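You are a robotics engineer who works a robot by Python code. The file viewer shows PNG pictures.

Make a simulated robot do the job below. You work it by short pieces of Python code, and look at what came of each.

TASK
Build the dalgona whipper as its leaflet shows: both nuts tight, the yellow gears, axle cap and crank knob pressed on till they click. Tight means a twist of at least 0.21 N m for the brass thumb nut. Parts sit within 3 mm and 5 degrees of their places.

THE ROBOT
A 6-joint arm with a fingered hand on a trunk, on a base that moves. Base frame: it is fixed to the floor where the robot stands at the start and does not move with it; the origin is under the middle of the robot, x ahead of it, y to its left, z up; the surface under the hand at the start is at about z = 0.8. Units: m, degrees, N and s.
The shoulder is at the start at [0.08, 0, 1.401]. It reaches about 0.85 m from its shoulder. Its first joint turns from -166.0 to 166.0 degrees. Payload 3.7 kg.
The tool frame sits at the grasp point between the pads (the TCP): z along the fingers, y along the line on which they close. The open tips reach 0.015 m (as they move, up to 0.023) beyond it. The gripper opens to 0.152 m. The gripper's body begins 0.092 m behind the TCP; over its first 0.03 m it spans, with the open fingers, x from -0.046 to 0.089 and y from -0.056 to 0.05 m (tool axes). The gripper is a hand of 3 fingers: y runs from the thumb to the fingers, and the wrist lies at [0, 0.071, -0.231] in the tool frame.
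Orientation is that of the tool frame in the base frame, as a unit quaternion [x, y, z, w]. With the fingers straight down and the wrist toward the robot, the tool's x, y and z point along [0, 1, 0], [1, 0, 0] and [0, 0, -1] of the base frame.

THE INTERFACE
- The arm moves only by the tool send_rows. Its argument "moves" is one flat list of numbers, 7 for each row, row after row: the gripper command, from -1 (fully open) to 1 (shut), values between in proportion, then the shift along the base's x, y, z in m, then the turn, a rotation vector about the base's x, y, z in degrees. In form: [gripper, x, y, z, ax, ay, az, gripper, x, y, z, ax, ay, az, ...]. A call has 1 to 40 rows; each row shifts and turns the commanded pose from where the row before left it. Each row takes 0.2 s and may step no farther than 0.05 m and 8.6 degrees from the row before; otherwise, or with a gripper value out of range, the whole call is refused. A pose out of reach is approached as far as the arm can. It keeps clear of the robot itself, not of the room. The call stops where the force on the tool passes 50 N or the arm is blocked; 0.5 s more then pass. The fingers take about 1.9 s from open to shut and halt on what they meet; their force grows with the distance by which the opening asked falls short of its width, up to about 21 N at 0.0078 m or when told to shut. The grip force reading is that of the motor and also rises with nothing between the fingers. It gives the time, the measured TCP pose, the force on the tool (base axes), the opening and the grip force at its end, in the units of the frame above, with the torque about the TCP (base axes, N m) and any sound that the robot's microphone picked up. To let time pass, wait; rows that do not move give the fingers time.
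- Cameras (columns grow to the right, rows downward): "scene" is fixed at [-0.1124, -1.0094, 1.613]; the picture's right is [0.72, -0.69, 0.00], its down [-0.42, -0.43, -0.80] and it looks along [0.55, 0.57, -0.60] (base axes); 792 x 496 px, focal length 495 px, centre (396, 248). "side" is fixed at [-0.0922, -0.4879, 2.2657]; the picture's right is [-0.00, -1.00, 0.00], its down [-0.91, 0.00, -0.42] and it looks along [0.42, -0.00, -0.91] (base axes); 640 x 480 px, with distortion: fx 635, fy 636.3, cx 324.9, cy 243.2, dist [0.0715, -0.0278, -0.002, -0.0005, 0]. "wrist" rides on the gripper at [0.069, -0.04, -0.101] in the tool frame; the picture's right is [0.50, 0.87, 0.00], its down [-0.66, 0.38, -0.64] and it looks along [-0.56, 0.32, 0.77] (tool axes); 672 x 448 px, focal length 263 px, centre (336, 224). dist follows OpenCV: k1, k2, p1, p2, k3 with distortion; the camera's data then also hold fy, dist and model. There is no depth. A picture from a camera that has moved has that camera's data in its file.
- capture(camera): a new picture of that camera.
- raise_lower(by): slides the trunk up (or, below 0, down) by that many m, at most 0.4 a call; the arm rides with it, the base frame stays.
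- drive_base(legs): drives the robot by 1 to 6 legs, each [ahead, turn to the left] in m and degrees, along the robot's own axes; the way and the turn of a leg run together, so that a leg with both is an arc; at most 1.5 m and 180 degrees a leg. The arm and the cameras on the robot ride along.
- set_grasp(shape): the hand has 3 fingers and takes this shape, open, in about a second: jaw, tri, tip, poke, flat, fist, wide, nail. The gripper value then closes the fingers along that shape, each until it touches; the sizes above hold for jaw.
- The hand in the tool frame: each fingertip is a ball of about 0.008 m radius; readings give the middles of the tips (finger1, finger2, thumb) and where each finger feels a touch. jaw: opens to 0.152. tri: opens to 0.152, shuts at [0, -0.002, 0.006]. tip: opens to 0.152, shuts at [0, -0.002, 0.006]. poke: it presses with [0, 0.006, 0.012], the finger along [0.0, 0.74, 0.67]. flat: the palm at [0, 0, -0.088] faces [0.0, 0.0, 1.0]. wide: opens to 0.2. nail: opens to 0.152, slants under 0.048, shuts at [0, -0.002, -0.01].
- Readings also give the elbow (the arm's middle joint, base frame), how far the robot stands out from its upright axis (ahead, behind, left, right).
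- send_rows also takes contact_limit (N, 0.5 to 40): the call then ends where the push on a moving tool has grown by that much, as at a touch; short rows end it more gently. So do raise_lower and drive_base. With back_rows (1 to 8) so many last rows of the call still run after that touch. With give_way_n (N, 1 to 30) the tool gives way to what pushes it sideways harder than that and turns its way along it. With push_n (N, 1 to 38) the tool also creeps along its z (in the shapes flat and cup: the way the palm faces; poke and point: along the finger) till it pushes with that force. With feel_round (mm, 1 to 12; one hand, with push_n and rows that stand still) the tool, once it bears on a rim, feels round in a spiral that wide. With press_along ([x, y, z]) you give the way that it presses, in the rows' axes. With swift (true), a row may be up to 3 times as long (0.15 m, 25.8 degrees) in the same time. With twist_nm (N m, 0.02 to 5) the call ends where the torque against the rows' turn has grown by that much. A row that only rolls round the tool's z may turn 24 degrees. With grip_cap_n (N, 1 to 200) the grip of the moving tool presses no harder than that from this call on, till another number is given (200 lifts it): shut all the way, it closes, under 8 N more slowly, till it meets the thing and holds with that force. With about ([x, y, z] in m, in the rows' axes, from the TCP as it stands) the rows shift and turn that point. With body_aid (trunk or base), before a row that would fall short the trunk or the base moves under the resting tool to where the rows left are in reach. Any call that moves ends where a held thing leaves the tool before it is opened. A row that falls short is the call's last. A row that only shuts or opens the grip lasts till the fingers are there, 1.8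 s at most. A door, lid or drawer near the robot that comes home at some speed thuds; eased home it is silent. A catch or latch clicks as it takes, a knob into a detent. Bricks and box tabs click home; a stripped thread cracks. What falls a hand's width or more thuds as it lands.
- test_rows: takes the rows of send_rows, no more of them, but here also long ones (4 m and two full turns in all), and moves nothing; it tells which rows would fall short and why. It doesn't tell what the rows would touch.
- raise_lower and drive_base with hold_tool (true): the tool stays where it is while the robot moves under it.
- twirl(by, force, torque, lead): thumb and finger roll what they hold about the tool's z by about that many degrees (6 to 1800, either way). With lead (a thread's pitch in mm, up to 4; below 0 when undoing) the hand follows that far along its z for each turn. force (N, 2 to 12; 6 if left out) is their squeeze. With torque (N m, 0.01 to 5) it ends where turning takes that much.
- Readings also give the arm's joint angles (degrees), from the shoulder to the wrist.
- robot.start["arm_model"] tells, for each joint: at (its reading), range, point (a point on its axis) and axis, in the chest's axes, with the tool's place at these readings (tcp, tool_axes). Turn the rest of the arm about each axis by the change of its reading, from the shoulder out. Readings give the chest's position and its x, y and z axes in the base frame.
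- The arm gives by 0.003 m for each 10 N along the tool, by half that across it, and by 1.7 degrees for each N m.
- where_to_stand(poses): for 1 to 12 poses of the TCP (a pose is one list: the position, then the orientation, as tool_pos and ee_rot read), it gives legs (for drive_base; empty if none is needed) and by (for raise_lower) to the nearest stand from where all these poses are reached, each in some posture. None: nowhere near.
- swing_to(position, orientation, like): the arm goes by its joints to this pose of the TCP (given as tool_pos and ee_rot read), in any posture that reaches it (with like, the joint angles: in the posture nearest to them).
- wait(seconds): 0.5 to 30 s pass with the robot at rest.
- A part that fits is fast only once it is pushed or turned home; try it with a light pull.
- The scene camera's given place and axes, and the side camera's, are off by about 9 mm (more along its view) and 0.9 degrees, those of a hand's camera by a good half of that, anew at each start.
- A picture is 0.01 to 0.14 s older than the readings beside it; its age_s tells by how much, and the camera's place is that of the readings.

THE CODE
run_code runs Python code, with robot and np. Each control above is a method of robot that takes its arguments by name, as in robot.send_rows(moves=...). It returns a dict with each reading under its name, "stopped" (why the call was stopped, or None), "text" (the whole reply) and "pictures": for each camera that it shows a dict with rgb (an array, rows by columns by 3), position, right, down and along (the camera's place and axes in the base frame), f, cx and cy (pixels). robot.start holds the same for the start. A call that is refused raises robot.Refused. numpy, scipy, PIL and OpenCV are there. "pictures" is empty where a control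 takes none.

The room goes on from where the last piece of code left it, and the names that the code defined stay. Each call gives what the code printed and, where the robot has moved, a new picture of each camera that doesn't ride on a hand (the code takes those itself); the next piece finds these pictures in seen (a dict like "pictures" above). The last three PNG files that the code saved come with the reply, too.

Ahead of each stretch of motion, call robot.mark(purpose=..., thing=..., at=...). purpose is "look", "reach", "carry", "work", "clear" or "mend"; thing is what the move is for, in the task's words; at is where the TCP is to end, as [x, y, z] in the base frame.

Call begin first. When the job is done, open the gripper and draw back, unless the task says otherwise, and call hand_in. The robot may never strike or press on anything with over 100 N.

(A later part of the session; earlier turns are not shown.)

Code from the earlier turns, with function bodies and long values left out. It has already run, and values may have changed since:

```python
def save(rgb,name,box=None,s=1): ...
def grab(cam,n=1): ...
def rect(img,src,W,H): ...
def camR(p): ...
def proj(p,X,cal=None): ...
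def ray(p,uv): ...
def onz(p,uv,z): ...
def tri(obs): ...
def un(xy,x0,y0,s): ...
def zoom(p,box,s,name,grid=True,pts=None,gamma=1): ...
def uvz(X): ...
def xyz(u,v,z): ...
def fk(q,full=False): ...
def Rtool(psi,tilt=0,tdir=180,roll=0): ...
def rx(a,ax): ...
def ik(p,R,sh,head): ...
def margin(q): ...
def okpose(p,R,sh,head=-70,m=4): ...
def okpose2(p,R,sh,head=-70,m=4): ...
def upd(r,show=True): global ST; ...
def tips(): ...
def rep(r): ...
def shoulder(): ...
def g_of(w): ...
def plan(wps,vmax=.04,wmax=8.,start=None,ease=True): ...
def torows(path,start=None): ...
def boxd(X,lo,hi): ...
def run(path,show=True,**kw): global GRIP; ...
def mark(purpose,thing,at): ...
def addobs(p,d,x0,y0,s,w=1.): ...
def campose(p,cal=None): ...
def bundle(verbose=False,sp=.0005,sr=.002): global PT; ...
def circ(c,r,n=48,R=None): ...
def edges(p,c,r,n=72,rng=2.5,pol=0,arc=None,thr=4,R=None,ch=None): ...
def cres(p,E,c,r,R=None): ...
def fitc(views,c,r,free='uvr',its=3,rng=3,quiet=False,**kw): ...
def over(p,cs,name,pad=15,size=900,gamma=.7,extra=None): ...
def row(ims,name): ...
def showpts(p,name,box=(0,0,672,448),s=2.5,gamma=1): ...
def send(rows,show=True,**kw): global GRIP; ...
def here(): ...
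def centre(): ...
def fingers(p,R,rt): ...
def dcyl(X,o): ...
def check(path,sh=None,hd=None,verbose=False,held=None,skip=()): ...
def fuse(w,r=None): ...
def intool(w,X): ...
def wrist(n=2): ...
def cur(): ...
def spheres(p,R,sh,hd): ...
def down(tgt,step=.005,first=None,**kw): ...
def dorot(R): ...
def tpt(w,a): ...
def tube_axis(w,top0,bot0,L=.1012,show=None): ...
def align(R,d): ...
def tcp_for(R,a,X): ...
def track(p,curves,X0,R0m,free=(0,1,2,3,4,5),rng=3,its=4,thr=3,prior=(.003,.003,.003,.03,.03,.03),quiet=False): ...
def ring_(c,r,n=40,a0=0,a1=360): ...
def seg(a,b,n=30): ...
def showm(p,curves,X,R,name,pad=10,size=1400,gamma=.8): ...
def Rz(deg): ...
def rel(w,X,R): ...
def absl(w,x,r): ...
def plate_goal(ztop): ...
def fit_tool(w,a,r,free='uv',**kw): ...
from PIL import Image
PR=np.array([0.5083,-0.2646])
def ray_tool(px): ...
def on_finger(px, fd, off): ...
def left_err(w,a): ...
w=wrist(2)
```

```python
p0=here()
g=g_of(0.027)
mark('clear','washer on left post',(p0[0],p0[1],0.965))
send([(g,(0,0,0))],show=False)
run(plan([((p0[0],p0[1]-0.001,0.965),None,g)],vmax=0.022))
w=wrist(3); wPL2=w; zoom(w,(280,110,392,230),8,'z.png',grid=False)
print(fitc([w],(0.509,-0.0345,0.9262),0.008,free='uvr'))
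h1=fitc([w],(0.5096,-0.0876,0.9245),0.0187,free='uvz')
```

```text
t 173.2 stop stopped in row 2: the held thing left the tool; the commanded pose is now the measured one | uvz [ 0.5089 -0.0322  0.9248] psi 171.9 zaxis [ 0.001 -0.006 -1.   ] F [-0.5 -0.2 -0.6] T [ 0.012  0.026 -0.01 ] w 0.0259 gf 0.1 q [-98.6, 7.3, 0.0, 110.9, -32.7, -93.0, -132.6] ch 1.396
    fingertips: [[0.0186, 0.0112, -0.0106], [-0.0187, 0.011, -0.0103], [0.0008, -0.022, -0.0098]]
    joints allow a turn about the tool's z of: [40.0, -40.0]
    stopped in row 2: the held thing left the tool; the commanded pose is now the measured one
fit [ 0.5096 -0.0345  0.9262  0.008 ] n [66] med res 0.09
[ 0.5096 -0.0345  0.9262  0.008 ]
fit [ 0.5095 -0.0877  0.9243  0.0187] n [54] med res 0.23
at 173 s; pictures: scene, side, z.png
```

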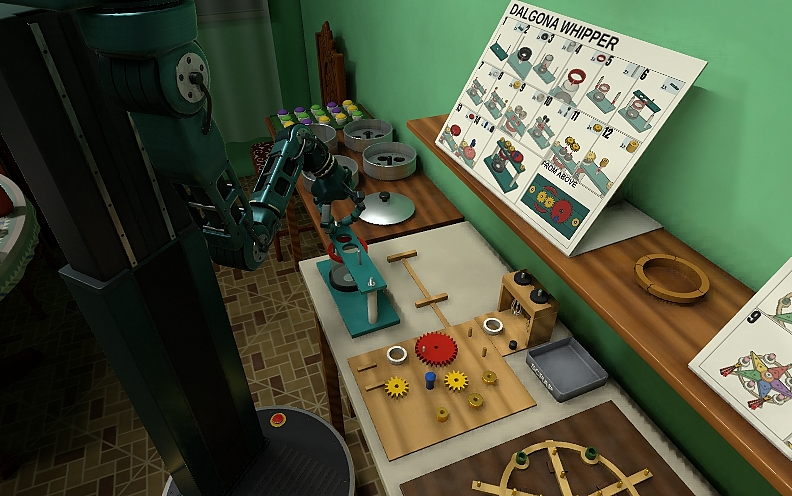

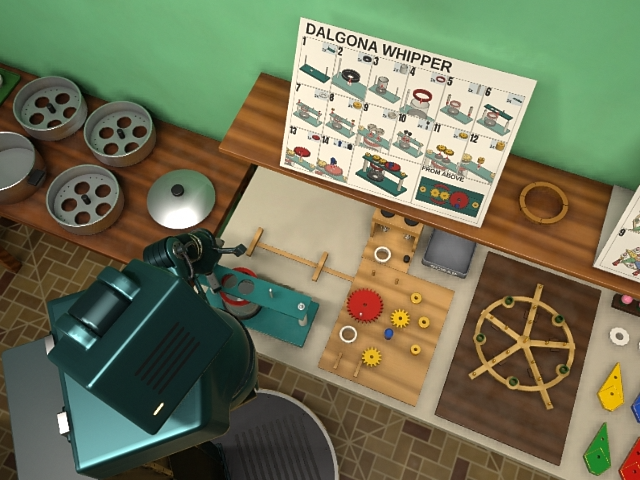

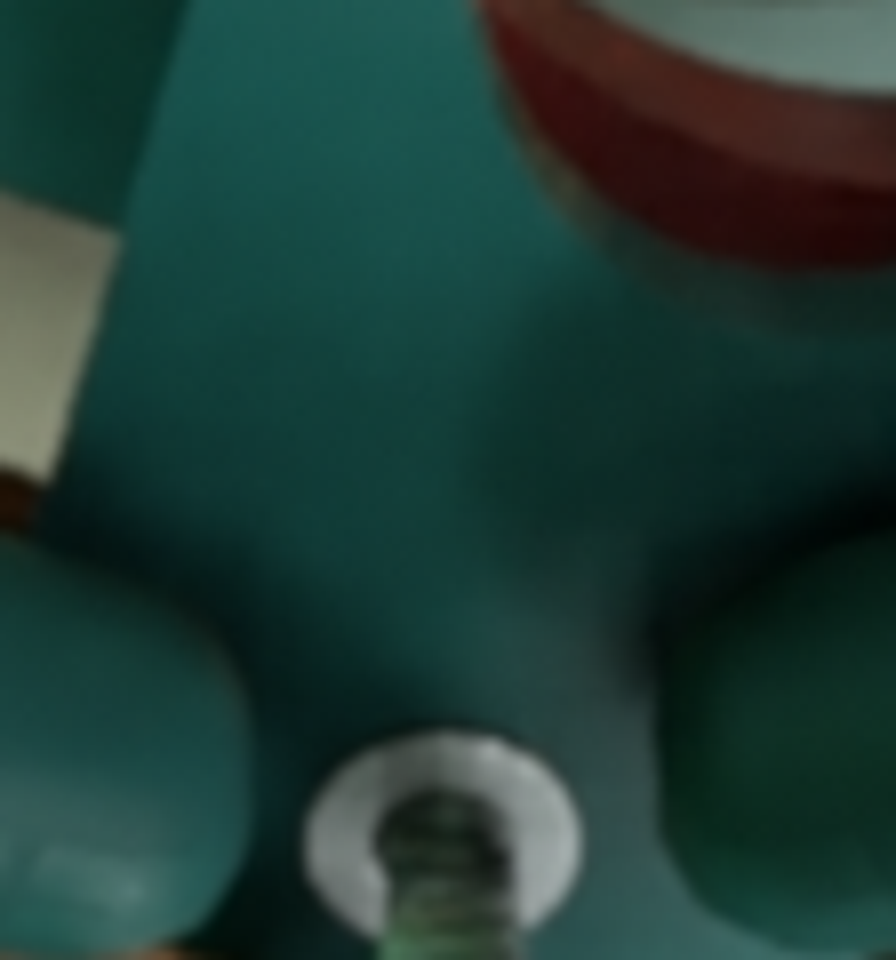

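```python
w=wrist(6); zoom(w,(316,200,356,250),20,'z.png',grid=False,gamma=0.6)
print([np.round(proj(w,xyz(0.5096,-0.0342,z)),1) for z in (0.9262,0.931,0.936,0.941)])
PL=np.array([0.5094,-0.0343])
def psirange(p,chz,m=4):
    sh=shoulder().copy(); sh[2]=chz
    return [ps for ps in range(-180,180,10) if okpose(xyz(*p),Rtool(ps),sh,-70.5,m)]
print(shoulder())
for chz in (1.36,1.396,1.45,1.5,1.55,1.6):
    print(chz,'L',psirange((PL[0],PL[1],0.942),chz),'R',psirange((PR[0],PR[1],0.942),chz))
```

```text
[array([334.7, 215.9]), array([334.6, 222.4]), array([334.6, 229.6]), array([334.5, 237.3])]
(array([ 0.1161, -0.328 ,  1.3959]), np.float64(-70.48146087172184))
Traceback (most recent call last):
  File "code107", line 9, in <module>
    print(chz,'L',psirange((PL[0],PL[1],0.942),chz),'R',psirange((PR[0],PR[1],0.942),chz))
                  ~~~~~~~~^^^^^^^^^^^^^^^^^^^^^^^^^
  File "code107", line 5, in psirange
    sh=shoulder().copy(); sh[2]=chz
       ^^^^^^^^^^^^^^^
AttributeError: 'tuple' object has no attribute 'copy'
at 173 s; pictures: z.png
```

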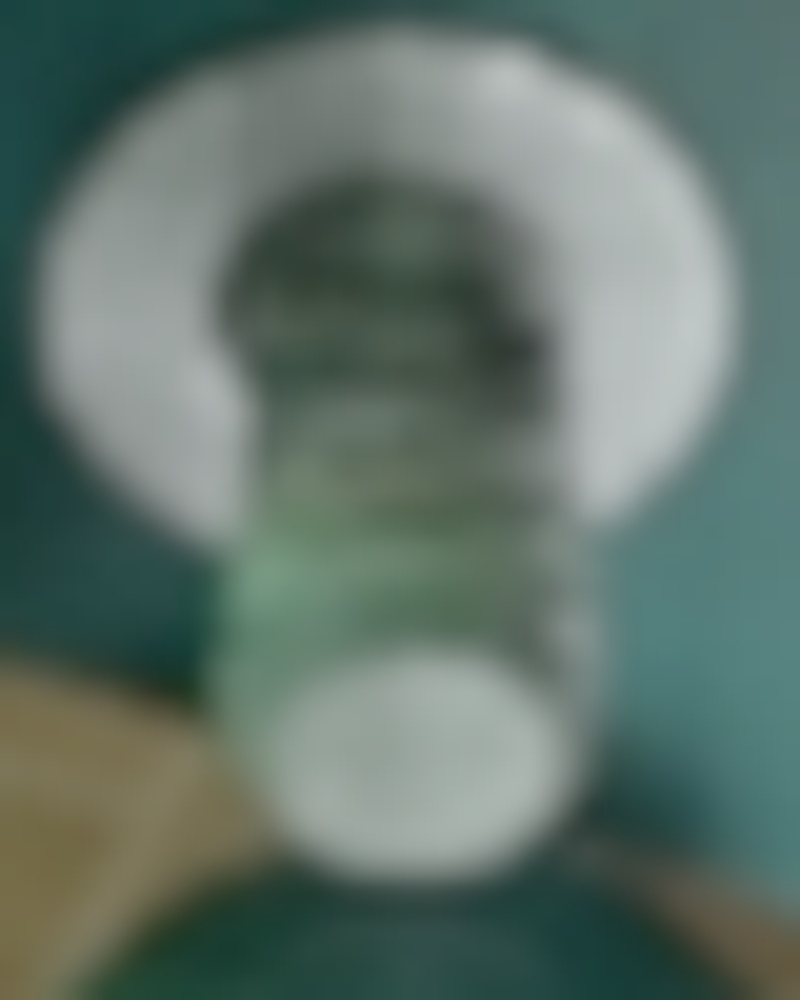

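```python
def psirange(p,chz,m=4,tilt=0,tdir=180):
    sh=shoulder()[0].copy(); sh[2]=chz
    return [ps for ps in range(-180,180,10) if okpose(xyz(*p),Rtool(ps,tilt,tdir),sh,-70.5,m)]
def rs(l):
    out=[];s=None
    for a in l:
        if s is None: s=e=a
        elif a==e+10: e=a
        else: out.append((s,e)); s=e=a
    if s is not None: out.append((s,e))
    return out
for chz in (1.36,1.396,1.45,1.5,1.55,1.6):
    print(chz,'L',rs(psirange((PL[0],PL[1],0.942),chz)),'R',rs(psirange((PR[0],PR[1],0.942),chz)))
print(robot.start['arm_model'])
```

```text
Traceback (most recent call last):
  File "code108", line 13, in <module>
    print(chz,'L',rs(psirange((PL[0],PL[1],0.942),chz)),'R',rs(psirange((PR[0],PR[1],0.942),chz)))
                     ~~~~~~~~^^^^^^^^^^^^^^^^^^^^^^^^^
  File "code108", line 3, in psirange
    return [ps for ps in range(-180,180,10) if okpose(xyz(*p),Rtool(ps,tilt,tdir),sh,-70.5,m)]
                                               ~~~~~~^^^^^^^^^^^^^^^^^^^^^^^^^^^^^^^^^^^^^^^^
ValueError: The truth value of an array with more than one element is ambiguous. Use a.any() or a.all()
at 173 s; pictures: none, as the robot has not moved
```

```python
sh0=shoulder()[0]
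print(okpose(xyz(PL[0],PL[1],0.942),Rtool(172),sh0,-70.5)); print(okpose(xyz(PL[0],PL[1],0.942),Rtool(0),sh0,-70.5))
print(ik(xyz(PL[0],PL[1],0.942),Rtool(172),sh0,-70.5))
am=robot.start['arm_model']; print(am)
```

```text
[ -98.2963    8.2886    0.      113.8217  -32.5362  -96.0358 -134.8818]
None
([array([ -98.2963,    8.2886,    0.    ,  113.8217,  -32.5362,  -96.0358, -134.8818]), array([-98.2963,   8.2886,   0.    , 113.8217, 147.4638,  96.0358,  45.1182])], array([ 0.1903, -0.2889,  1.0632]), array([ 0.4029, -0.1768,  1.1726]))
{'at': [37.4, 78.41, 0.0, 2.29, -24.99, -112.52, -40.45], 'range': [[-164.0, 164.0], [-66.0, 124.0], [0.0, 0.0], [2.0, 147.0], [-164.0, 164.0], [-115.0, 55.0], [-172.0, 172.0]], 'point': [[0.0799, 0.0002, 0.0983], [0.0799, 0.0002, 0.0001], [0.1596, -0.0607, -0.0205], [0.3511, -0.2072, -0.0341], [0.4123, -0.2539, -0.0822], [0.5518, -0.3606, -0.111], [0.5067, -0.3605, -0.1645]], 'axis': [[0.0, -0.0001, -1.0], [-0.6074, -0.7944, 0.0001], [0.0, 0.0, 0.0], [-0.6074, -0.7944, 0.0001], [0.784, -0.5994, -0.1615], [-0.4963, -0.7614, 0.417], [-0.6448, 0.0016, -0.7644]], 'slides': [False, False, False, False, False, False, False], 'tcp': [0.4805, -0.3602, -0.3414], 'tool_axes': [[0.0005, 1.0, 0.0017], [1.0, -0.0005, -0.0026], [-0.0026, 0.0017, -1.0]]}
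at 173 s; pictures: none, as the robot has not moved
```

```python
def psirange(p,chz,m=4,tilt=0,tdir=180):
    sh=shoulder()[0].copy(); sh[2]=chz
    return [ps for ps in range(-180,180,10) if okpose(xyz(*p),Rtool(ps,tilt,tdir),sh,-70.5,m) is not None]
for chz in (1.36,1.396,1.45,1.5,1.55,1.6,1.65):
    print(chz,'L',rs(psirange((PL[0],PL[1],0.942),chz,2)),'R',rs(psirange((PR[0],PR[1],0.942),chz,2)),'n1',rs(psirange((0.66,-0.4988,0.823),chz,2)),'n2',rs(psirange((0.608,-0.534,0.823),chz,2)))
```

```text
1.36 L [(-180, -160), (-130, -80), (150, 170)] R [(-160, -120), (130, 160)] n1 [(-180, -110), (50, 140), (160, 170)] n2 [(-180, -90), (20, 130), (160, 170)]
1.396 L [(-180, -160), (-130, -70), (140, 170)] R [(-170, -110), (110, 170)] n1 [(-180, -130), (70, 140), (160, 170)] n2 [(-180, -110), (40, 130), (160, 170)]
1.45 L [(-180, -150), (-130, -50), (130, 170)] R [(-170, -100), (100, 170)] n1 [(-180, -160), (100, 140), (160, 170)] n2 [(-180, -150), (80, 130), (160, 170)]
1.5 L [(-180, -150), (-130, -40), (110, 170)] R [(-170, -80), (90, 170)] n1 [] n2 [(120, 170)]
1.55 L [(-180, -150), (-130, 0), (80, 170)] R [(-170, -70), (70, 170)] n1 [] n2 []
1.6 L [(-180, -150), (-130, -10), (80, 170)] R [(-170, -30), (30, 170)] n1 [] n2 []
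1.65 L [(-180, -150), (-130, -60), (140, 170)] R [(-170, 170)] n1 [] n2 []
at 173 s; pictures: none, as the robot has not moved
```

```python
p0=here()
run(plan([((p0[0],p0[1]-0.0015,0.95),None,g),((p0[0]+0.003,p0[1]-0.005,0.975),None,g)],vmax=0.03))
mark('reach','brass thumb nut',(0.660,-0.4988,0.823))
r=upd(robot.set_grasp(shape='tip'))
g=g_of(0.042)
R1=Rtool(122)
path=plan([((0.55,-0.16,0.995),Rtool(160),0),((0.59,-0.33,0.975),Rtool(140),g),((0.65,-0.48,0.89),R1,g),((0.66,-0.4988,0.865),R1,g),((0.66,-0.4988,0.842),R1,g)])
check(path)
check(plan([((0.66,-0.4988,0.8235),R1,g)],start=(xyz(0.66,-0.4988,0.842),R1,g))) if False else None
```

```text
t 174.3 stop None | uvz [ 0.5129 -0.0385  0.9752] psi 171.9 zaxis [ 0.    -0.003 -1.   ] F [-0.5 -0.4  0.5] T [-0.043 -0.027 -0.02 ] w 0.0259 gf 0.0 q [-97.3, 11.0, 0.0, 118.3, -32.9, -101.7, -139.5] ch 1.396
    fingertips: [[0.0186, 0.0112, -0.0106], [-0.0187, 0.011, -0.0103], [0.0008, -0.022, -0.0098]]
    joints allow a turn about the tool's z of: [20.0, -30.0]
t 175.2 stop None | uvz [ 0.5126 -0.0385  0.9751] psi 171.9 zaxis [ 0.001 -0.006 -1.   ] F [-1.3  0.9 -0.2] T [0.019 0.007 0.01 ] w 0.1423 gf 0.0 q [-97.4, 11.0, 0.0, 118.2, -32.9, -101.7, -139.5] ch 1.396
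    fingertips: [[0.0684, 0.0398, 0.0063], [-0.069, 0.0393, 0.0071], [0.0001, -0.0798, 0.007]]
rows 15 min shelf,table,obst,margin [ 0.043  0.08   0.018 10.752] {'peg2': 0.018, 'axle': 0.018} max dq [ 7.  3.  0. 11.  2.  8.  4.] end q [ -27.   24.    0.   68.  -25.  -60. -139.]
at 175 s; pictures: scene, side
```

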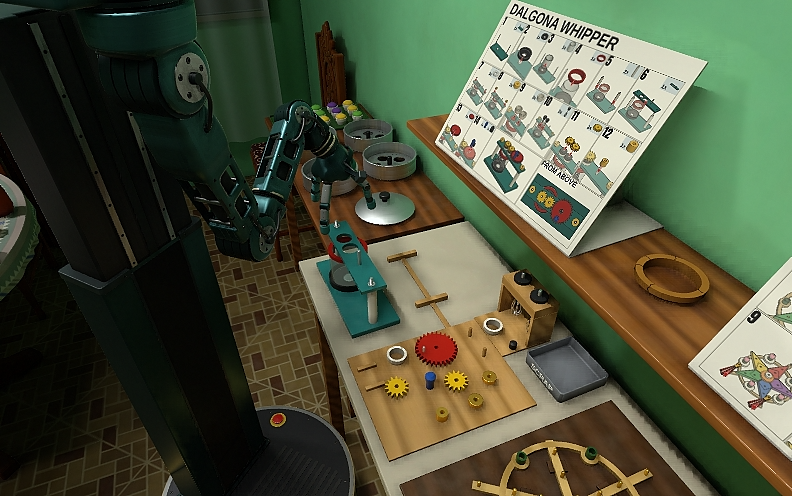

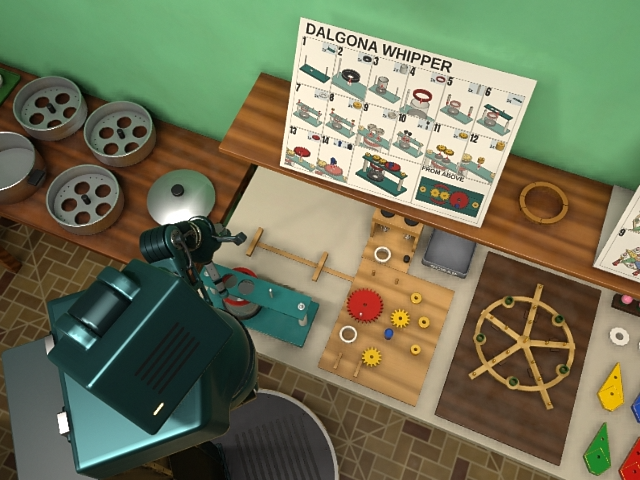

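```python
run(path)
w=wrist(3); wn1=w
c=fitc([w],(0.660,-0.4988,0.819),0.0128,free='uvr')
c2=fitc([w],(c[0],c[1],0.819),0.004,free='uvr')
zoom(w,(280,130,392,250),8,'z.png',grid=False)
print(centre())
Image.fromarray(np.clip(w['rgb'],0,255).astype(np.uint8)).resize((1344,896),Image.LANCZOS).save('w.png')
```

```text
t 178.8 stop None | uvz [ 0.6582 -0.5002  0.8442] psi 122.0 zaxis [-0.002  0.004 -1.   ] F [-0.7  0.5  0.1] T [-0.032 -0.001 -0.02 ] w 0.041 gf 0.0 q [-26.3, 24.2, 0.0, 68.1, -24.7, -60.2, -139.4] ch 1.396
    fingertips: [[0.0245, 0.0146, 0.0065], [-0.0257, 0.0145, 0.0061], [0.0005, -0.0295, 0.007]]
    joints allow a turn about the tool's z of: [70.0, -20.0]
fit [ 0.659  -0.4986  0.819   0.0134] n [71] med res 0.21
fit [ 0.659  -0.4985  0.819   0.0044] n [72] med res 0.19
(array([-0.0006, -0.0003,  0.0065]), np.float64(0.02918274813476927))
at 179 s; pictures: scene, side, z.png, w.png
```

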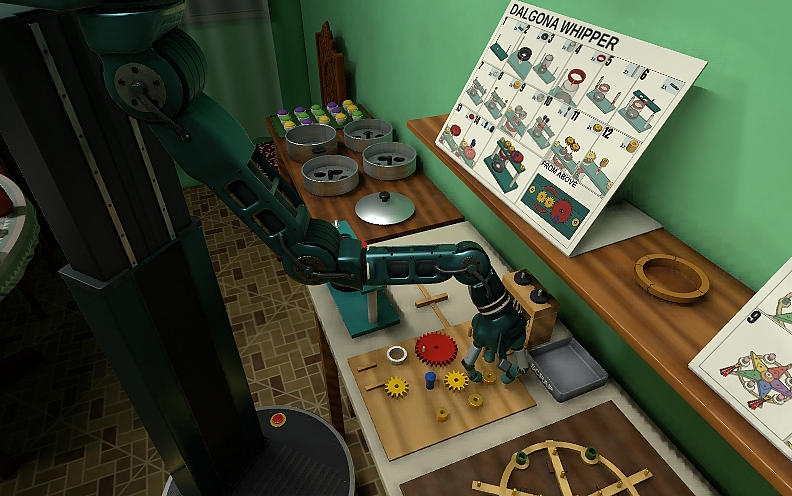

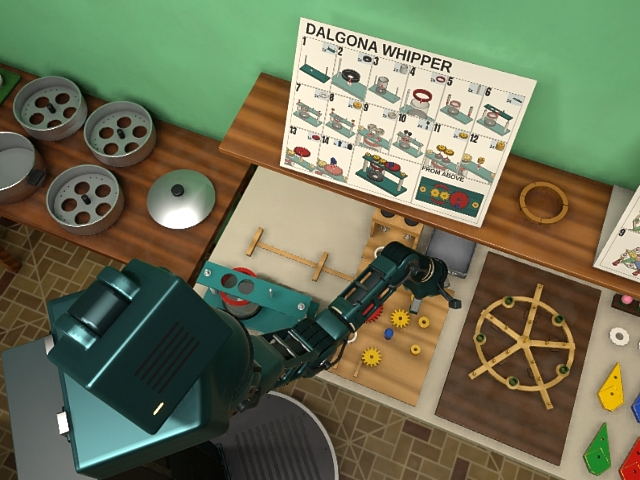

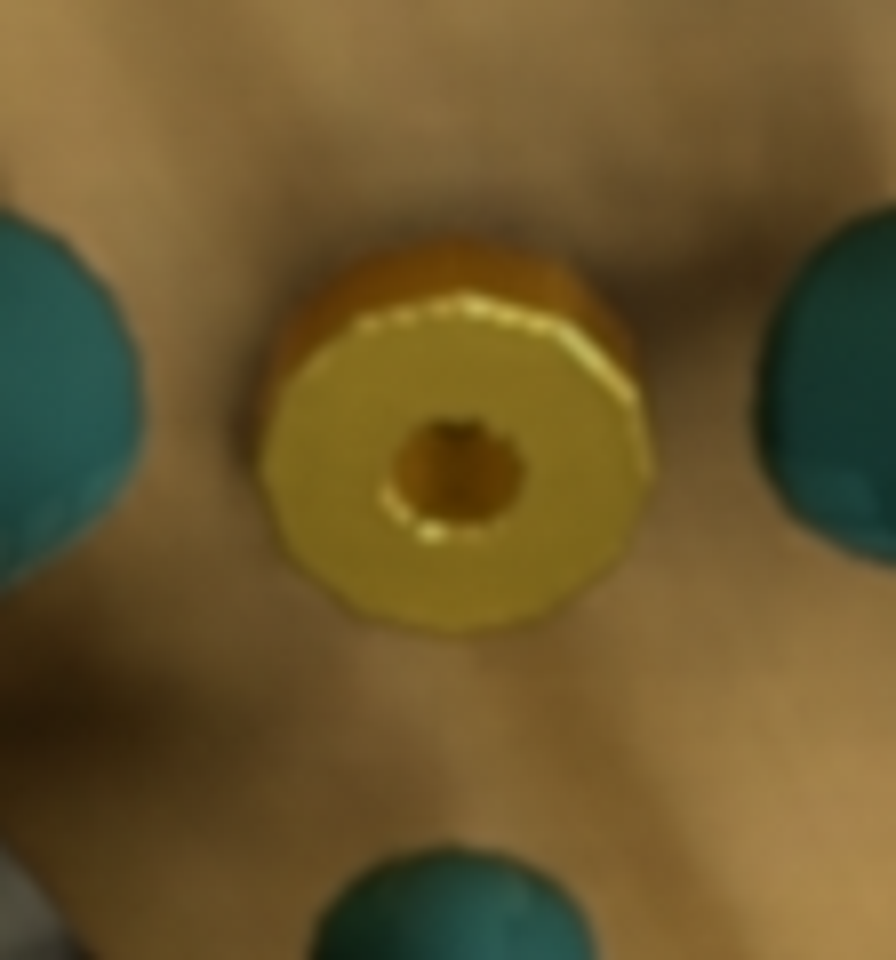

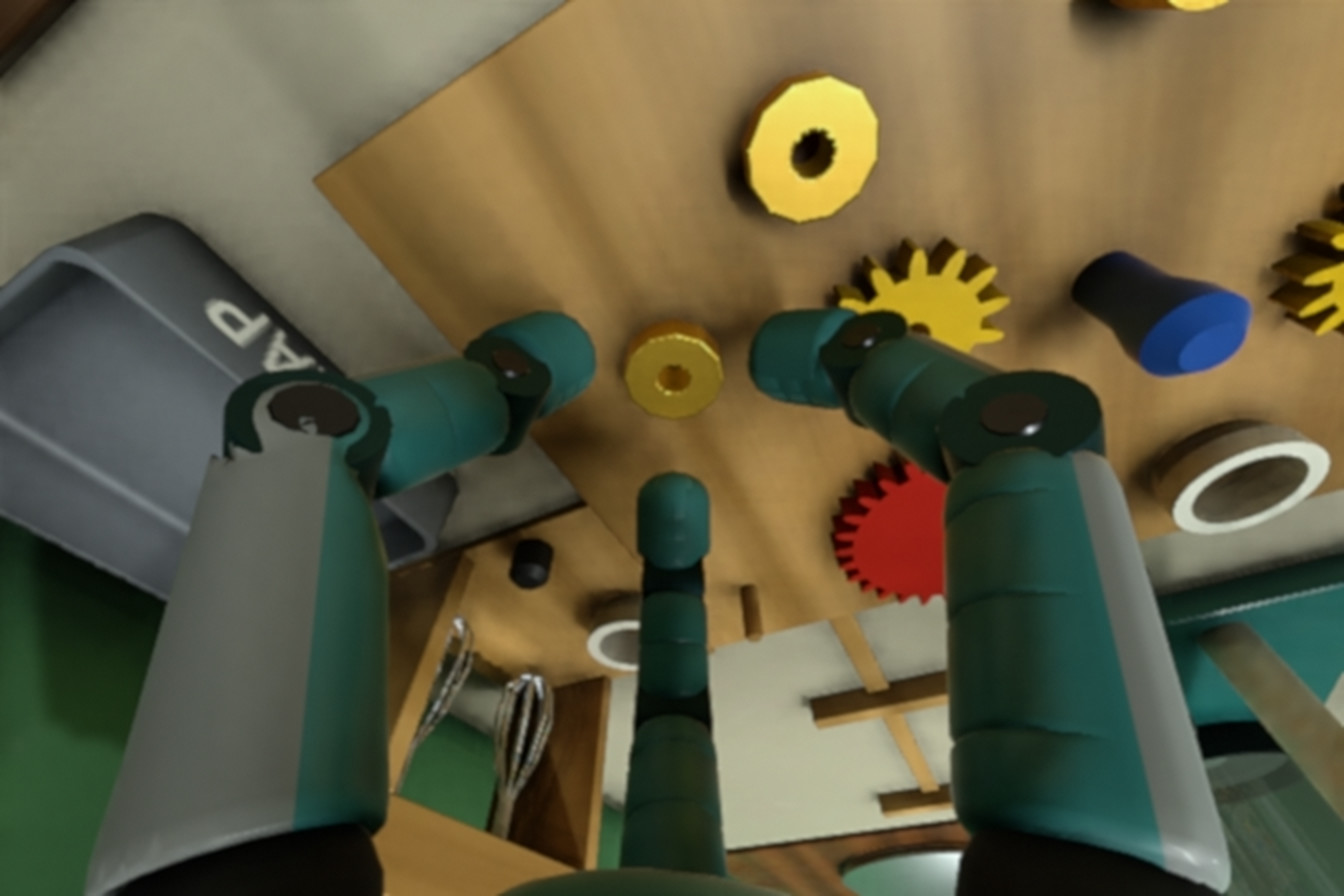

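```python
f1=(np.cos(np.radians(30)),np.sin(np.radians(30)))
for nm,px in [('distal',(862/2,338/2)),('mid',(1014/2,414/2))]: print(nm,np.round(on_finger(px,f1,0.011),4))
for nm,px in [('distal',(507/2,363/2)),('mid',(314/2,409/2))]: print(nm,np.round(on_finger(px,(0,-1),0.011),4))
for z in (0.804,0.806,0.808,0.810): print(z, np.round(proj(w,xyz(0.659+0.0135*np.cos(np.radians(242)),-0.4986+0.0135*np.sin(np.radians(242)),z)),1))
print('seen',280+452/8-0.5,130+238/8-0.5)
n2=fitc([w],(0.608,-0.534,0.819),0.0134,free='uvr')
def fing_pts(r_tip,zt=0.0065):
    # capsule chain in (radial, tool z)
    a=np.array([r_tip,zt]); b=np.array([r_tip+0.0125,zt-0.0205]); c=np.array([0.060,-0.046])
    return a,b,c
yA_=onz(w,(921/2,333/2),0.8167); print('yA',uvz(yA_), np.linalg.norm(onz(w,(1011/2,301/2),0.8167)-yA_))
```

```text
distal [ 0.0463 -0.0134]
mid [ 0.058  -0.0448]
distal [ 0.0412 -0.018 ]
mid [ 0.0603 -0.0453]
0.804 [336.6 153.9]
0.806 [336.6 155.4]
0.808 [336.6 157. ]
0.81 [336.6 158.6]
seen 336.0 159.25
fit [ 0.6075 -0.5335  0.819   0.0132] n [72] med res 0.30
yA [ 0.5952 -0.4783  0.8167] 0.02210117677303744
at 179 s; pictures: none, as the robot has not moved
```

```python
R1=Rtool(137)
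t=tcp_for(R1,np.array([-0.0003,-0.0003,0]),np.array([0.659,-0.4986,0.828]))
run(plan([((t[0],t[1],0.836),R1,g),(t,R1,g)],vmax=0.01,wmax=6))
w=wrist(2); c=fitc([w],(0.659,-0.4986,0.819),0.0134,free='uv')
A=tpt(w,np.array([-0.0004,-0.0003,0.0065])); e=np.array(c[:2])-A[:2]; print(A,e)
c=fitc([wn1,w],(0.659,-0.4986,0.819),0.0134,free='uvzr')
```

```text
t 180.2 stop None | uvz [ 0.6571 -0.4979  0.8239] psi 136.6 zaxis [-0.003  0.001 -1.   ] F [-0.5  0.6 -0.3] T [-0.002 -0.022  0.02 ] w 0.041 gf 0.1 q [-24.5, 22.8, 0.0, 66.3, -14.6, -51.4, -157.1] ch 1.396
    fingertips: [[0.0245, 0.0146, 0.0065], [-0.0257, 0.0145, 0.0061], [0.0005, -0.0295, 0.007]]
    joints allow a turn about the tool's z of: [80.0, -10.0]
fit [ 0.6585 -0.4995  0.819   0.0134] n [70] med res 0.31
[ 0.6586 -0.4979  0.8173] [-0.     -0.0016]
fit [ 0.6607 -0.4952  0.813   0.014 ] n [71, 50] med res 0.29
at 180 s; pictures: scene, side
```

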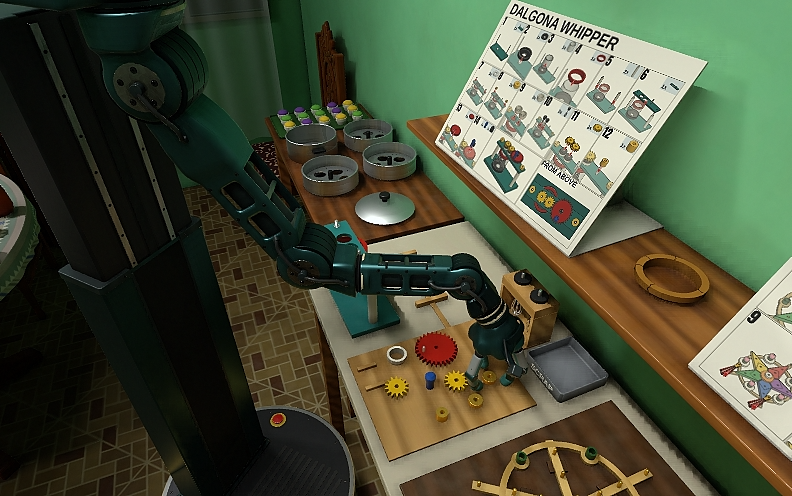

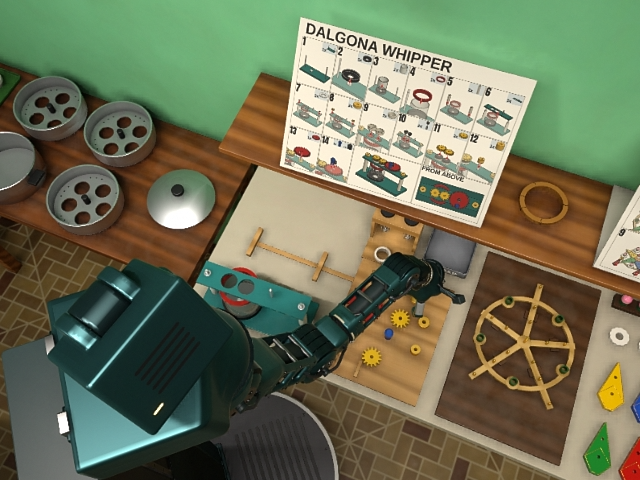

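```python
send([(None,(0.0002,-0.0007,-0.0012))]+[(None,(0,0,-0.001))]*3,contact_limit=1.8)
w=wrist(2); zoom(w,(280,150,392,270),8,'z.png',grid=False)
```

```text
t 181.3 stop None | uvz [ 0.6596 -0.4983  0.8221] psi 136.5 zaxis [-0.002 -0.001 -1.   ] F [-1.2  0.5  1.4] T [-0.022  0.002  0.   ] w 0.0409 gf 0.1 q [-24.5, 22.8, 0.0, 65.5, -14.8, -50.7, -156.8] ch 1.396
    fingertips: [[0.0245, 0.0146, 0.0065], [-0.0257, 0.0145, 0.0061], [0.0005, -0.0295, 0.007]]
    touch: [-, [-0.0246, 0.0127, 0.0159], [-0.0003, -0.0319, 0.0157]]
    joints allow a turn about the tool's z of: [70.0, -10.0]
at 181 s; pictures: scene, side, z.png
```

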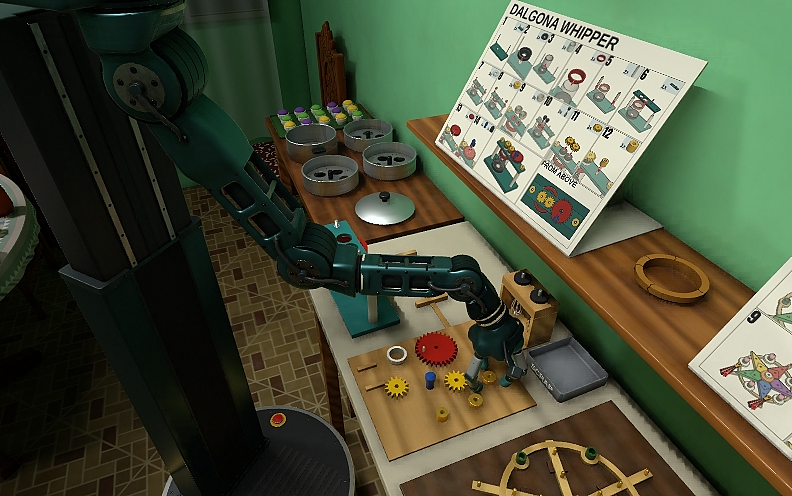

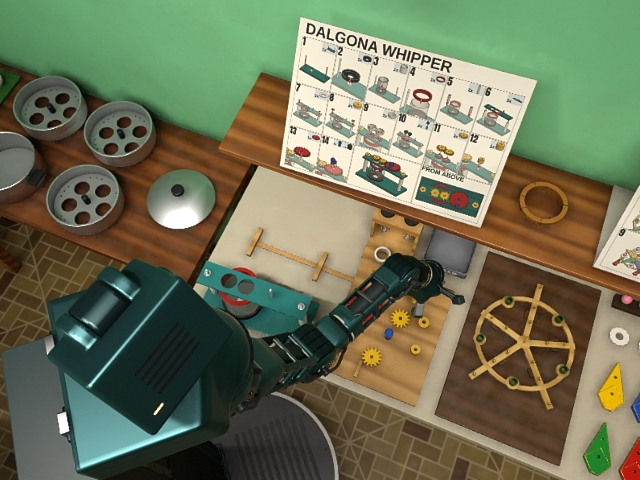

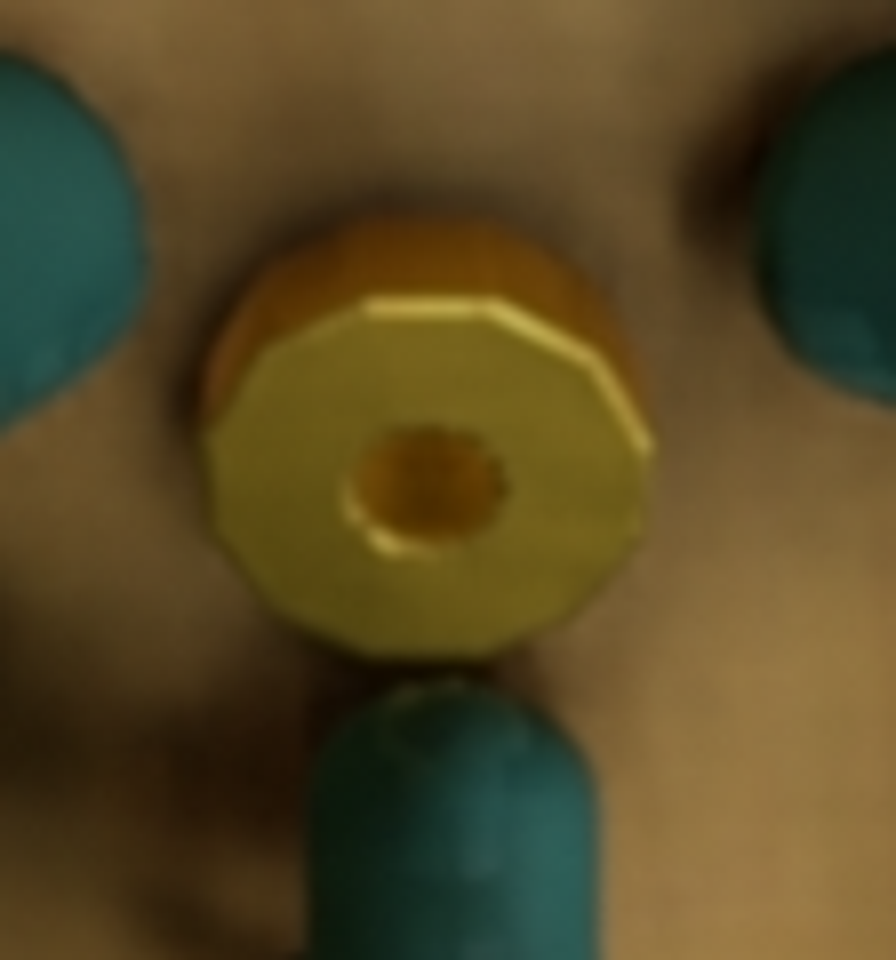

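```python
wn1b=w
send([(1,(0,0,0))]*3,grip_cap_n=10)
mark('carry','brass thumb nut to left post',(PL[0],PL[1],0.957))
send([(None,(0,0,0.004)),(None,(0,0,0.008)),(None,(0,0,0.012))])
w=wrist(3); zoom(w,(280,150,392,270),8,'z.png',grid=False)
print(centre())
for z in (0.003,0.004,0.005,0.006): 
    a=fit_tool(w,np.array([0,0,z]),0.0134,free='uvr',quiet=True); b=fit_tool(w,np.array([0,0,z]),0.0044,free='uvr',quiet=True); print(z,a[0],a[1][3],b[0],b[1][3])
```

```text
t 182.4 stop None | uvz [ 0.6593 -0.4982  0.8221] psi 136.6 zaxis [-0.002 -0.001 -1.   ] F [ 0.3 -0.2  1.6] T [-0.064 -0.056  0.02 ] w 0.0213 gf 9.7 q [-24.5, 22.8, 0.0, 65.6, -14.8, -50.7, -156.8] ch 1.396
    mean force: [0.32, -0.43, 1.97]
    fingertips: [[0.0171, 0.0093, 0.0065], [-0.0179, 0.0099, 0.007], [-0.0004, -0.019, 0.0067]]
    touch: [[0.0126, 0.0066, 0.0055], [-0.0128, 0.0065, 0.0063], [-0.0003, -0.0161, 0.0096]]
    joints allow a turn about the tool's z of: [70.0, -10.0]
t 183.4 stop None | uvz [ 0.657  -0.4979  0.846 ] psi 136.5 zaxis [-0.003  0.001 -1.   ] F [ 0.4 -0.5  0.2] T [-0.039  0.018 -0.01 ] w 0.0223 gf 10.2 q [-24.5, 22.1, 0.0, 71.7, -13.7, -56.0, -158.5] ch 1.396
    fingertips: [[0.0158, 0.0089, 0.0056], [-0.017, 0.0096, 0.0062], [-0.0002, -0.0187, 0.0062]]
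    touch: [[0.0119, 0.006, 0.007], [-0.0135, 0.0062, 0.006], [0.0005, -0.0138, 0.0059]]
    joints allow a turn about the tool's z of: [90.0, -10.0]
(array([-0.0008,  0.0001,  0.006 ]), np.float64(0.01879242028022481))
0.003 [-0.0006 -0.0005  0.003 ] 0.013843505236978361 [-0.0003 -0.0003  0.003 ] 0.0044492956590357026
0.004 [-0.0013 -0.0001  0.004 ] 0.01397363415861079 [-0.001   0.0001  0.004 ] 0.004495843398397909
0.005 [-0.0015  0.0006  0.005 ] 0.013844400897723895 [-0.0016  0.0005  0.005 ] 0.004540215287446138
0.006 [-0.0022  0.001   0.006 ] 0.013975822402344375 [-0.0023  0.0008  0.006 ] 0.00458292166100749
at 183 s; pictures: scene, side, z.png
```

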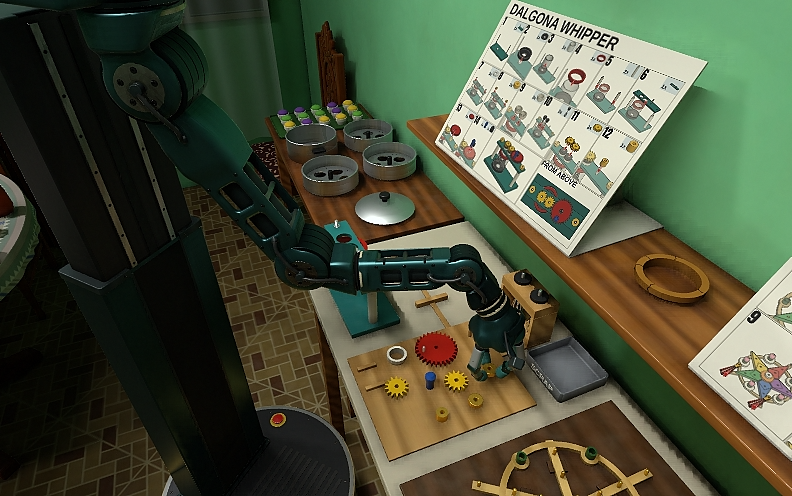

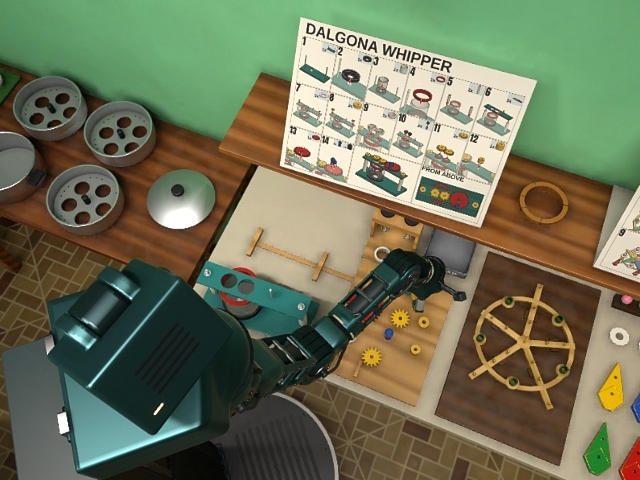

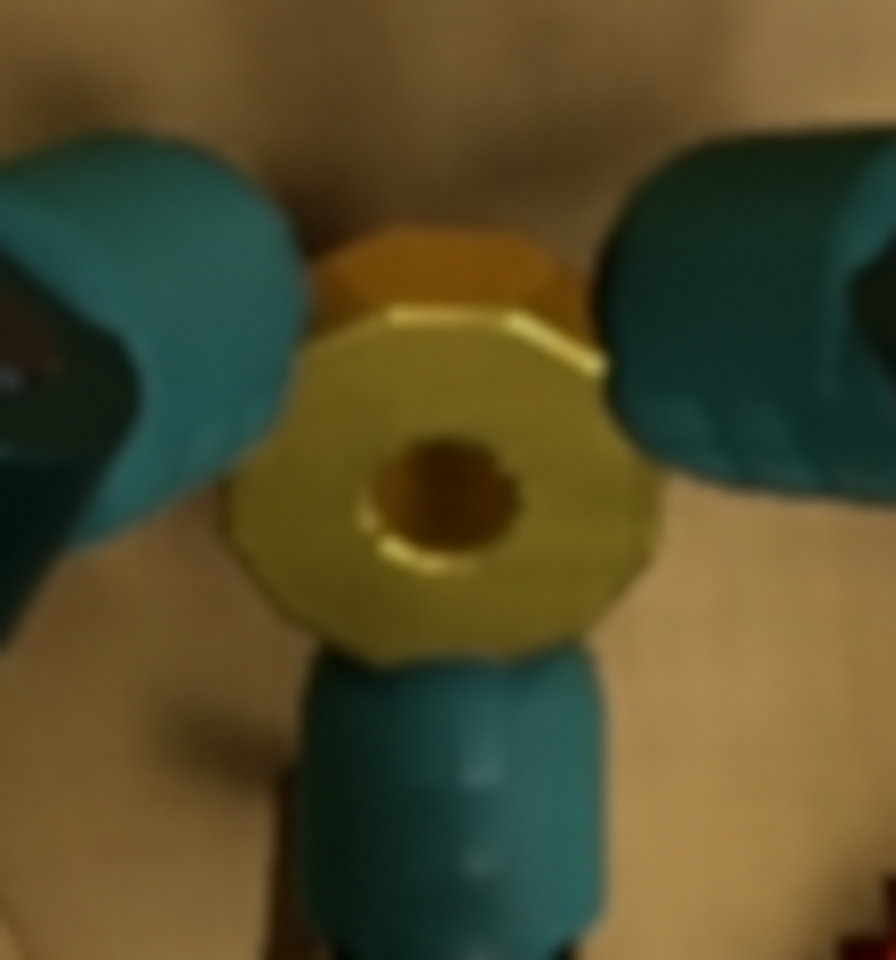

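```python
na=np.array([-0.0009,0.0002,0.0155])
R2=Rtool(185)
t=tcp_for(R2,na,np.array([PL[0],PL[1],0.9475]))
path=plan([((0.65,-0.48,0.90),None,1),((0.585,-0.33,0.985),Rtool(148),1),((0.55,-0.16,0.995),Rtool(168),1),((t[0],t[1],0.982),R2,1),((t[0],t[1],t[2]+0.008),R2,1),(t,R2,1)],vmax=0.038)
check(path)
```

```text
rows 17 min shelf,table,obst,margin [0.041 0.101 0.012 9.277] {'postL': 0.012} max dq [6. 2. 0. 9. 2. 8. 2.] end q [ -96.    8.    0.  119.  -25.  -95. -148.]
at 183 s; pictures: none, as the robot has not moved
```

```python
run(path)
w=wrist(3); zoom(w,(280,130,392,250),8,'z.png',grid=False)
print(centre())
for z in (0.004,): 
    a=fit_tool(w,np.array([0,0,z]),0.0139,free='uv',quiet=True); b=fit_tool(w,np.array([0,0,z]),0.0045,free='uv',quiet=True); print(z,a[0],a[1][3],b[0],b[1][3])
e=left_err(w,na)
print(fitc([w],(PL[0],PL[1],0.9262),0.008,free='uv'))
```

```text
t 187.3 stop None | uvz [ 0.5111 -0.0344  0.9619] psi -174.9 zaxis [ 0.002 -0.001 -1.   ] F [-0.1 -0.4  0.3] T [-0.004  0.009  0.   ] w 0.0212 gf 10.0 q [-96.0, 8.0, 0.0, 119.0, -25.0, -94.1, -148.5] ch 1.396
    fingertips: [[0.0158, 0.0089, 0.0056], [-0.017, 0.0096, 0.0062], [-0.0002, -0.0187, 0.0062]]
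    touch: [[0.0112, 0.0048, 0.0064], [-0.0135, 0.0045, 0.0058], [-0.0001, -0.0139, 0.0057]]
    joints allow a turn about the tool's z of: [40.0, -20.0]
(array([-0.0008,  0.0001,  0.006 ]), np.float64(0.01879242028022481))
0.004 [-0.0015 -0.0003  0.004 ] 0.0139 [-0.001  -0.0003  0.004 ] 0.0045
post [ 0.5098 -0.0335] part [ 0.5114 -0.0343  0.9463] err [-0.0016  0.0009]
fit [ 0.51   -0.034   0.9262  0.008 ] n [49] med res 0.10
[ 0.51   -0.034   0.9262  0.008 ]
at 187 s; pictures: scene, side, z.png
```

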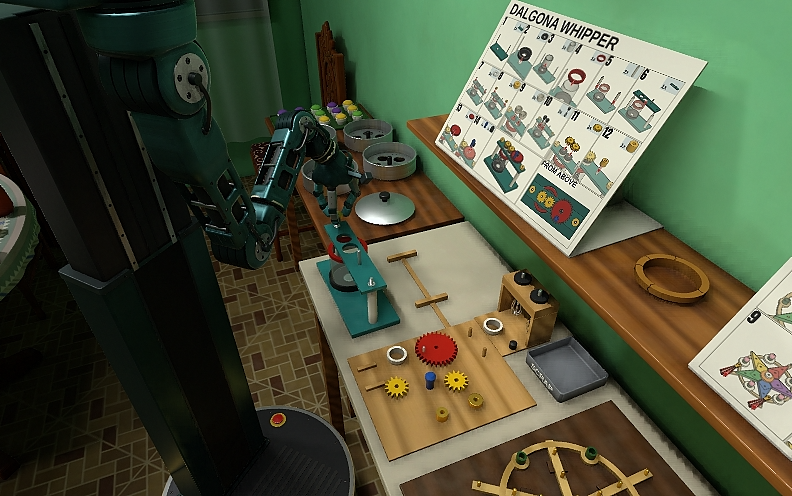

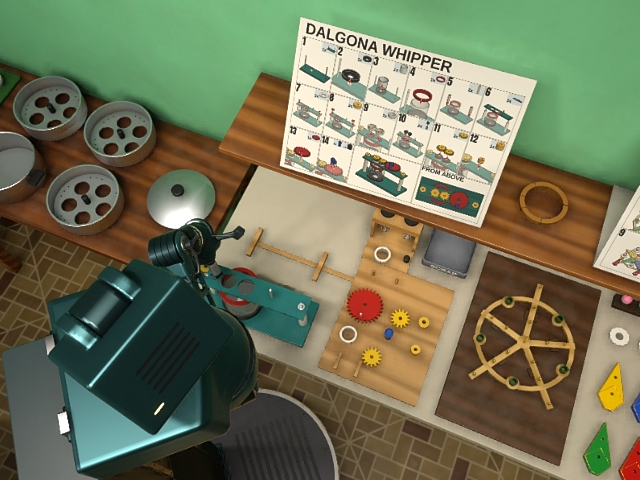

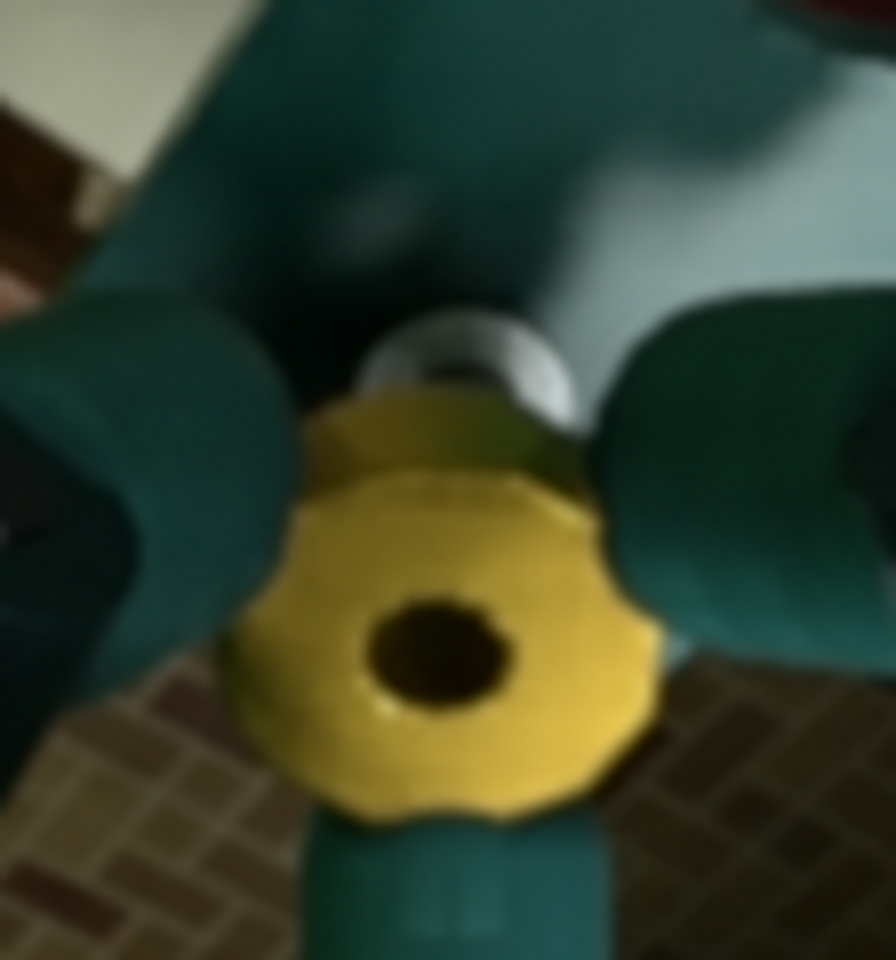

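```python
na=np.array([-0.0012,-0.0002,0.0155])
send([(None,(-0.0012,0.0002,-0.001)),(None,(-0.0005,0,-0.0015)),(None,(0,0,-0.001))],contact_limit=2.5)
w=wrist(3)
e=left_err(w,na)
print(fitc([w],(PL[0],PL[1],0.9262),0.008,free='uv'))
```

```text
t 188.4 stop None | uvz [ 0.5093 -0.0359  0.9591] psi -174.9 zaxis [ 0.004 -0.    -1.   ] F [-0.1  0.6 -0.5] T [-0.006 -0.013  0.   ] w 0.0212 gf 9.9 q [-96.3, 7.4, 0.0, 119.2, -25.2, -93.6, -148.0] ch 1.396
    fingertips: [[0.0158, 0.0089, 0.0056], [-0.017, 0.0096, 0.0062], [-0.0002, -0.0187, 0.0062]]
    touch: [[0.0105, 0.0046, 0.0063], [-0.0126, 0.005, 0.0065], [-0.0002, -0.0149, 0.0067]]
    joints allow a turn about the tool's z of: [40.0, -20.0]
post [ 0.5105 -0.0341] part [ 0.5098 -0.0345  0.9437] err [0.0008 0.0004]
fit [ 0.5107 -0.0346  0.9262  0.008 ] n [53] med res 0.21
[ 0.5107 -0.0346  0.9262  0.008 ]
at 188 s; pictures: scene, side
```

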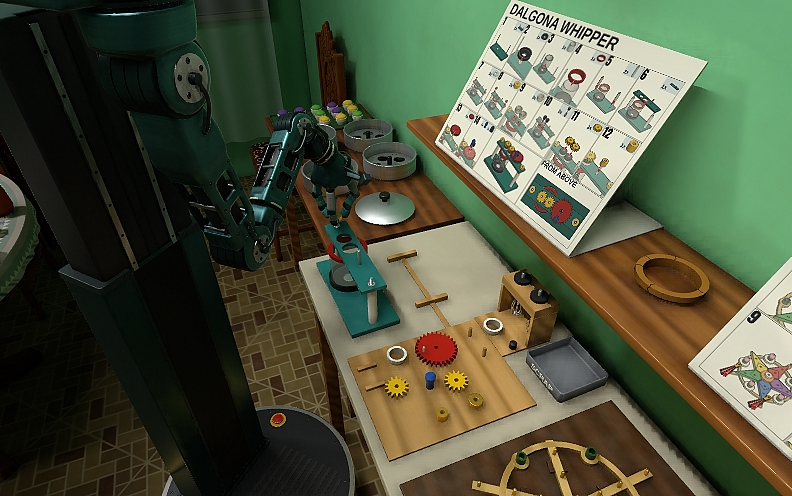

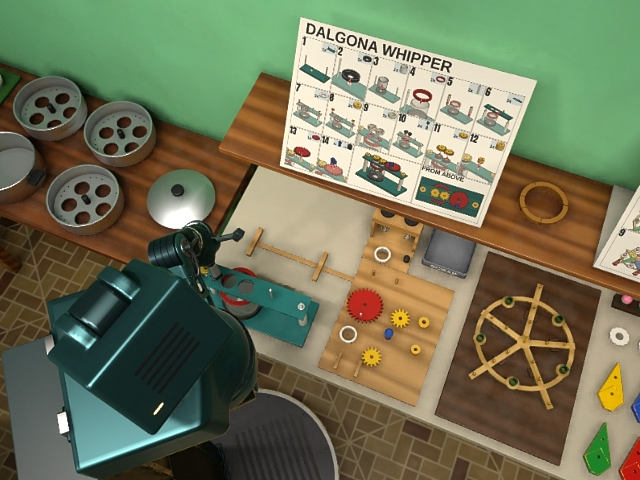

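```python
send([(None,(0.0007,0.0001,-0.001))]+[(None,(0,0,-0.001))]*9,contact_limit=2.5)
w=wrist(3); zoom(w,(280,150,392,270),8,'z.png',grid=False)
e=left_err(w,na)
a=fit_tool(w,np.array([0,0,0.004]),0.0139,free='uv',quiet=True); b=fit_tool(w,np.array([0,0,0.004]),0.0045,free='uv',quiet=True); print(a[0],b[0])
```

```text
t 190.1 stop stopped in row 6: the force on the tool changed by as much as was asked; the commanded pose now lies on the row's line, as far along as the tool got | uvz [ 0.5103 -0.0354  0.9559] psi -174.9 zaxis [ 0.004 -0.    -1.   ] F [-0.1  0.9  0.7] T [ 0.007 -0.019 -0.01 ] w 0.0213 gf 9.8 q [-96.1, 7.3, 0.0, 118.5, -25.0, -92.9, -147.9] ch 1.396
    fingertips: [[0.0158, 0.0089, 0.0056], [-0.0158, 0.0101, 0.0062], [-0.0002, -0.0187, 0.0062]]
    touch: [[0.0112, 0.0047, 0.0062], [-0.0128, 0.0048, 0.0053], [-0.0002, -0.0143, 0.0062]]
    joints allow a turn about the tool's z of: [40.0, -20.0]
    stopped in row 6: the force on the tool changed by as much as was asked; the commanded pose now lies on the row's line, as far along as the tool got
post [ 0.51   -0.0344] part [ 0.5107 -0.0348  0.9407] err [-0.0007  0.0004]
[-0.0015 -0.0004  0.004 ] [-0.0012 -0.0005  0.004 ]
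at 190 s; pictures: scene, side, z.png
```

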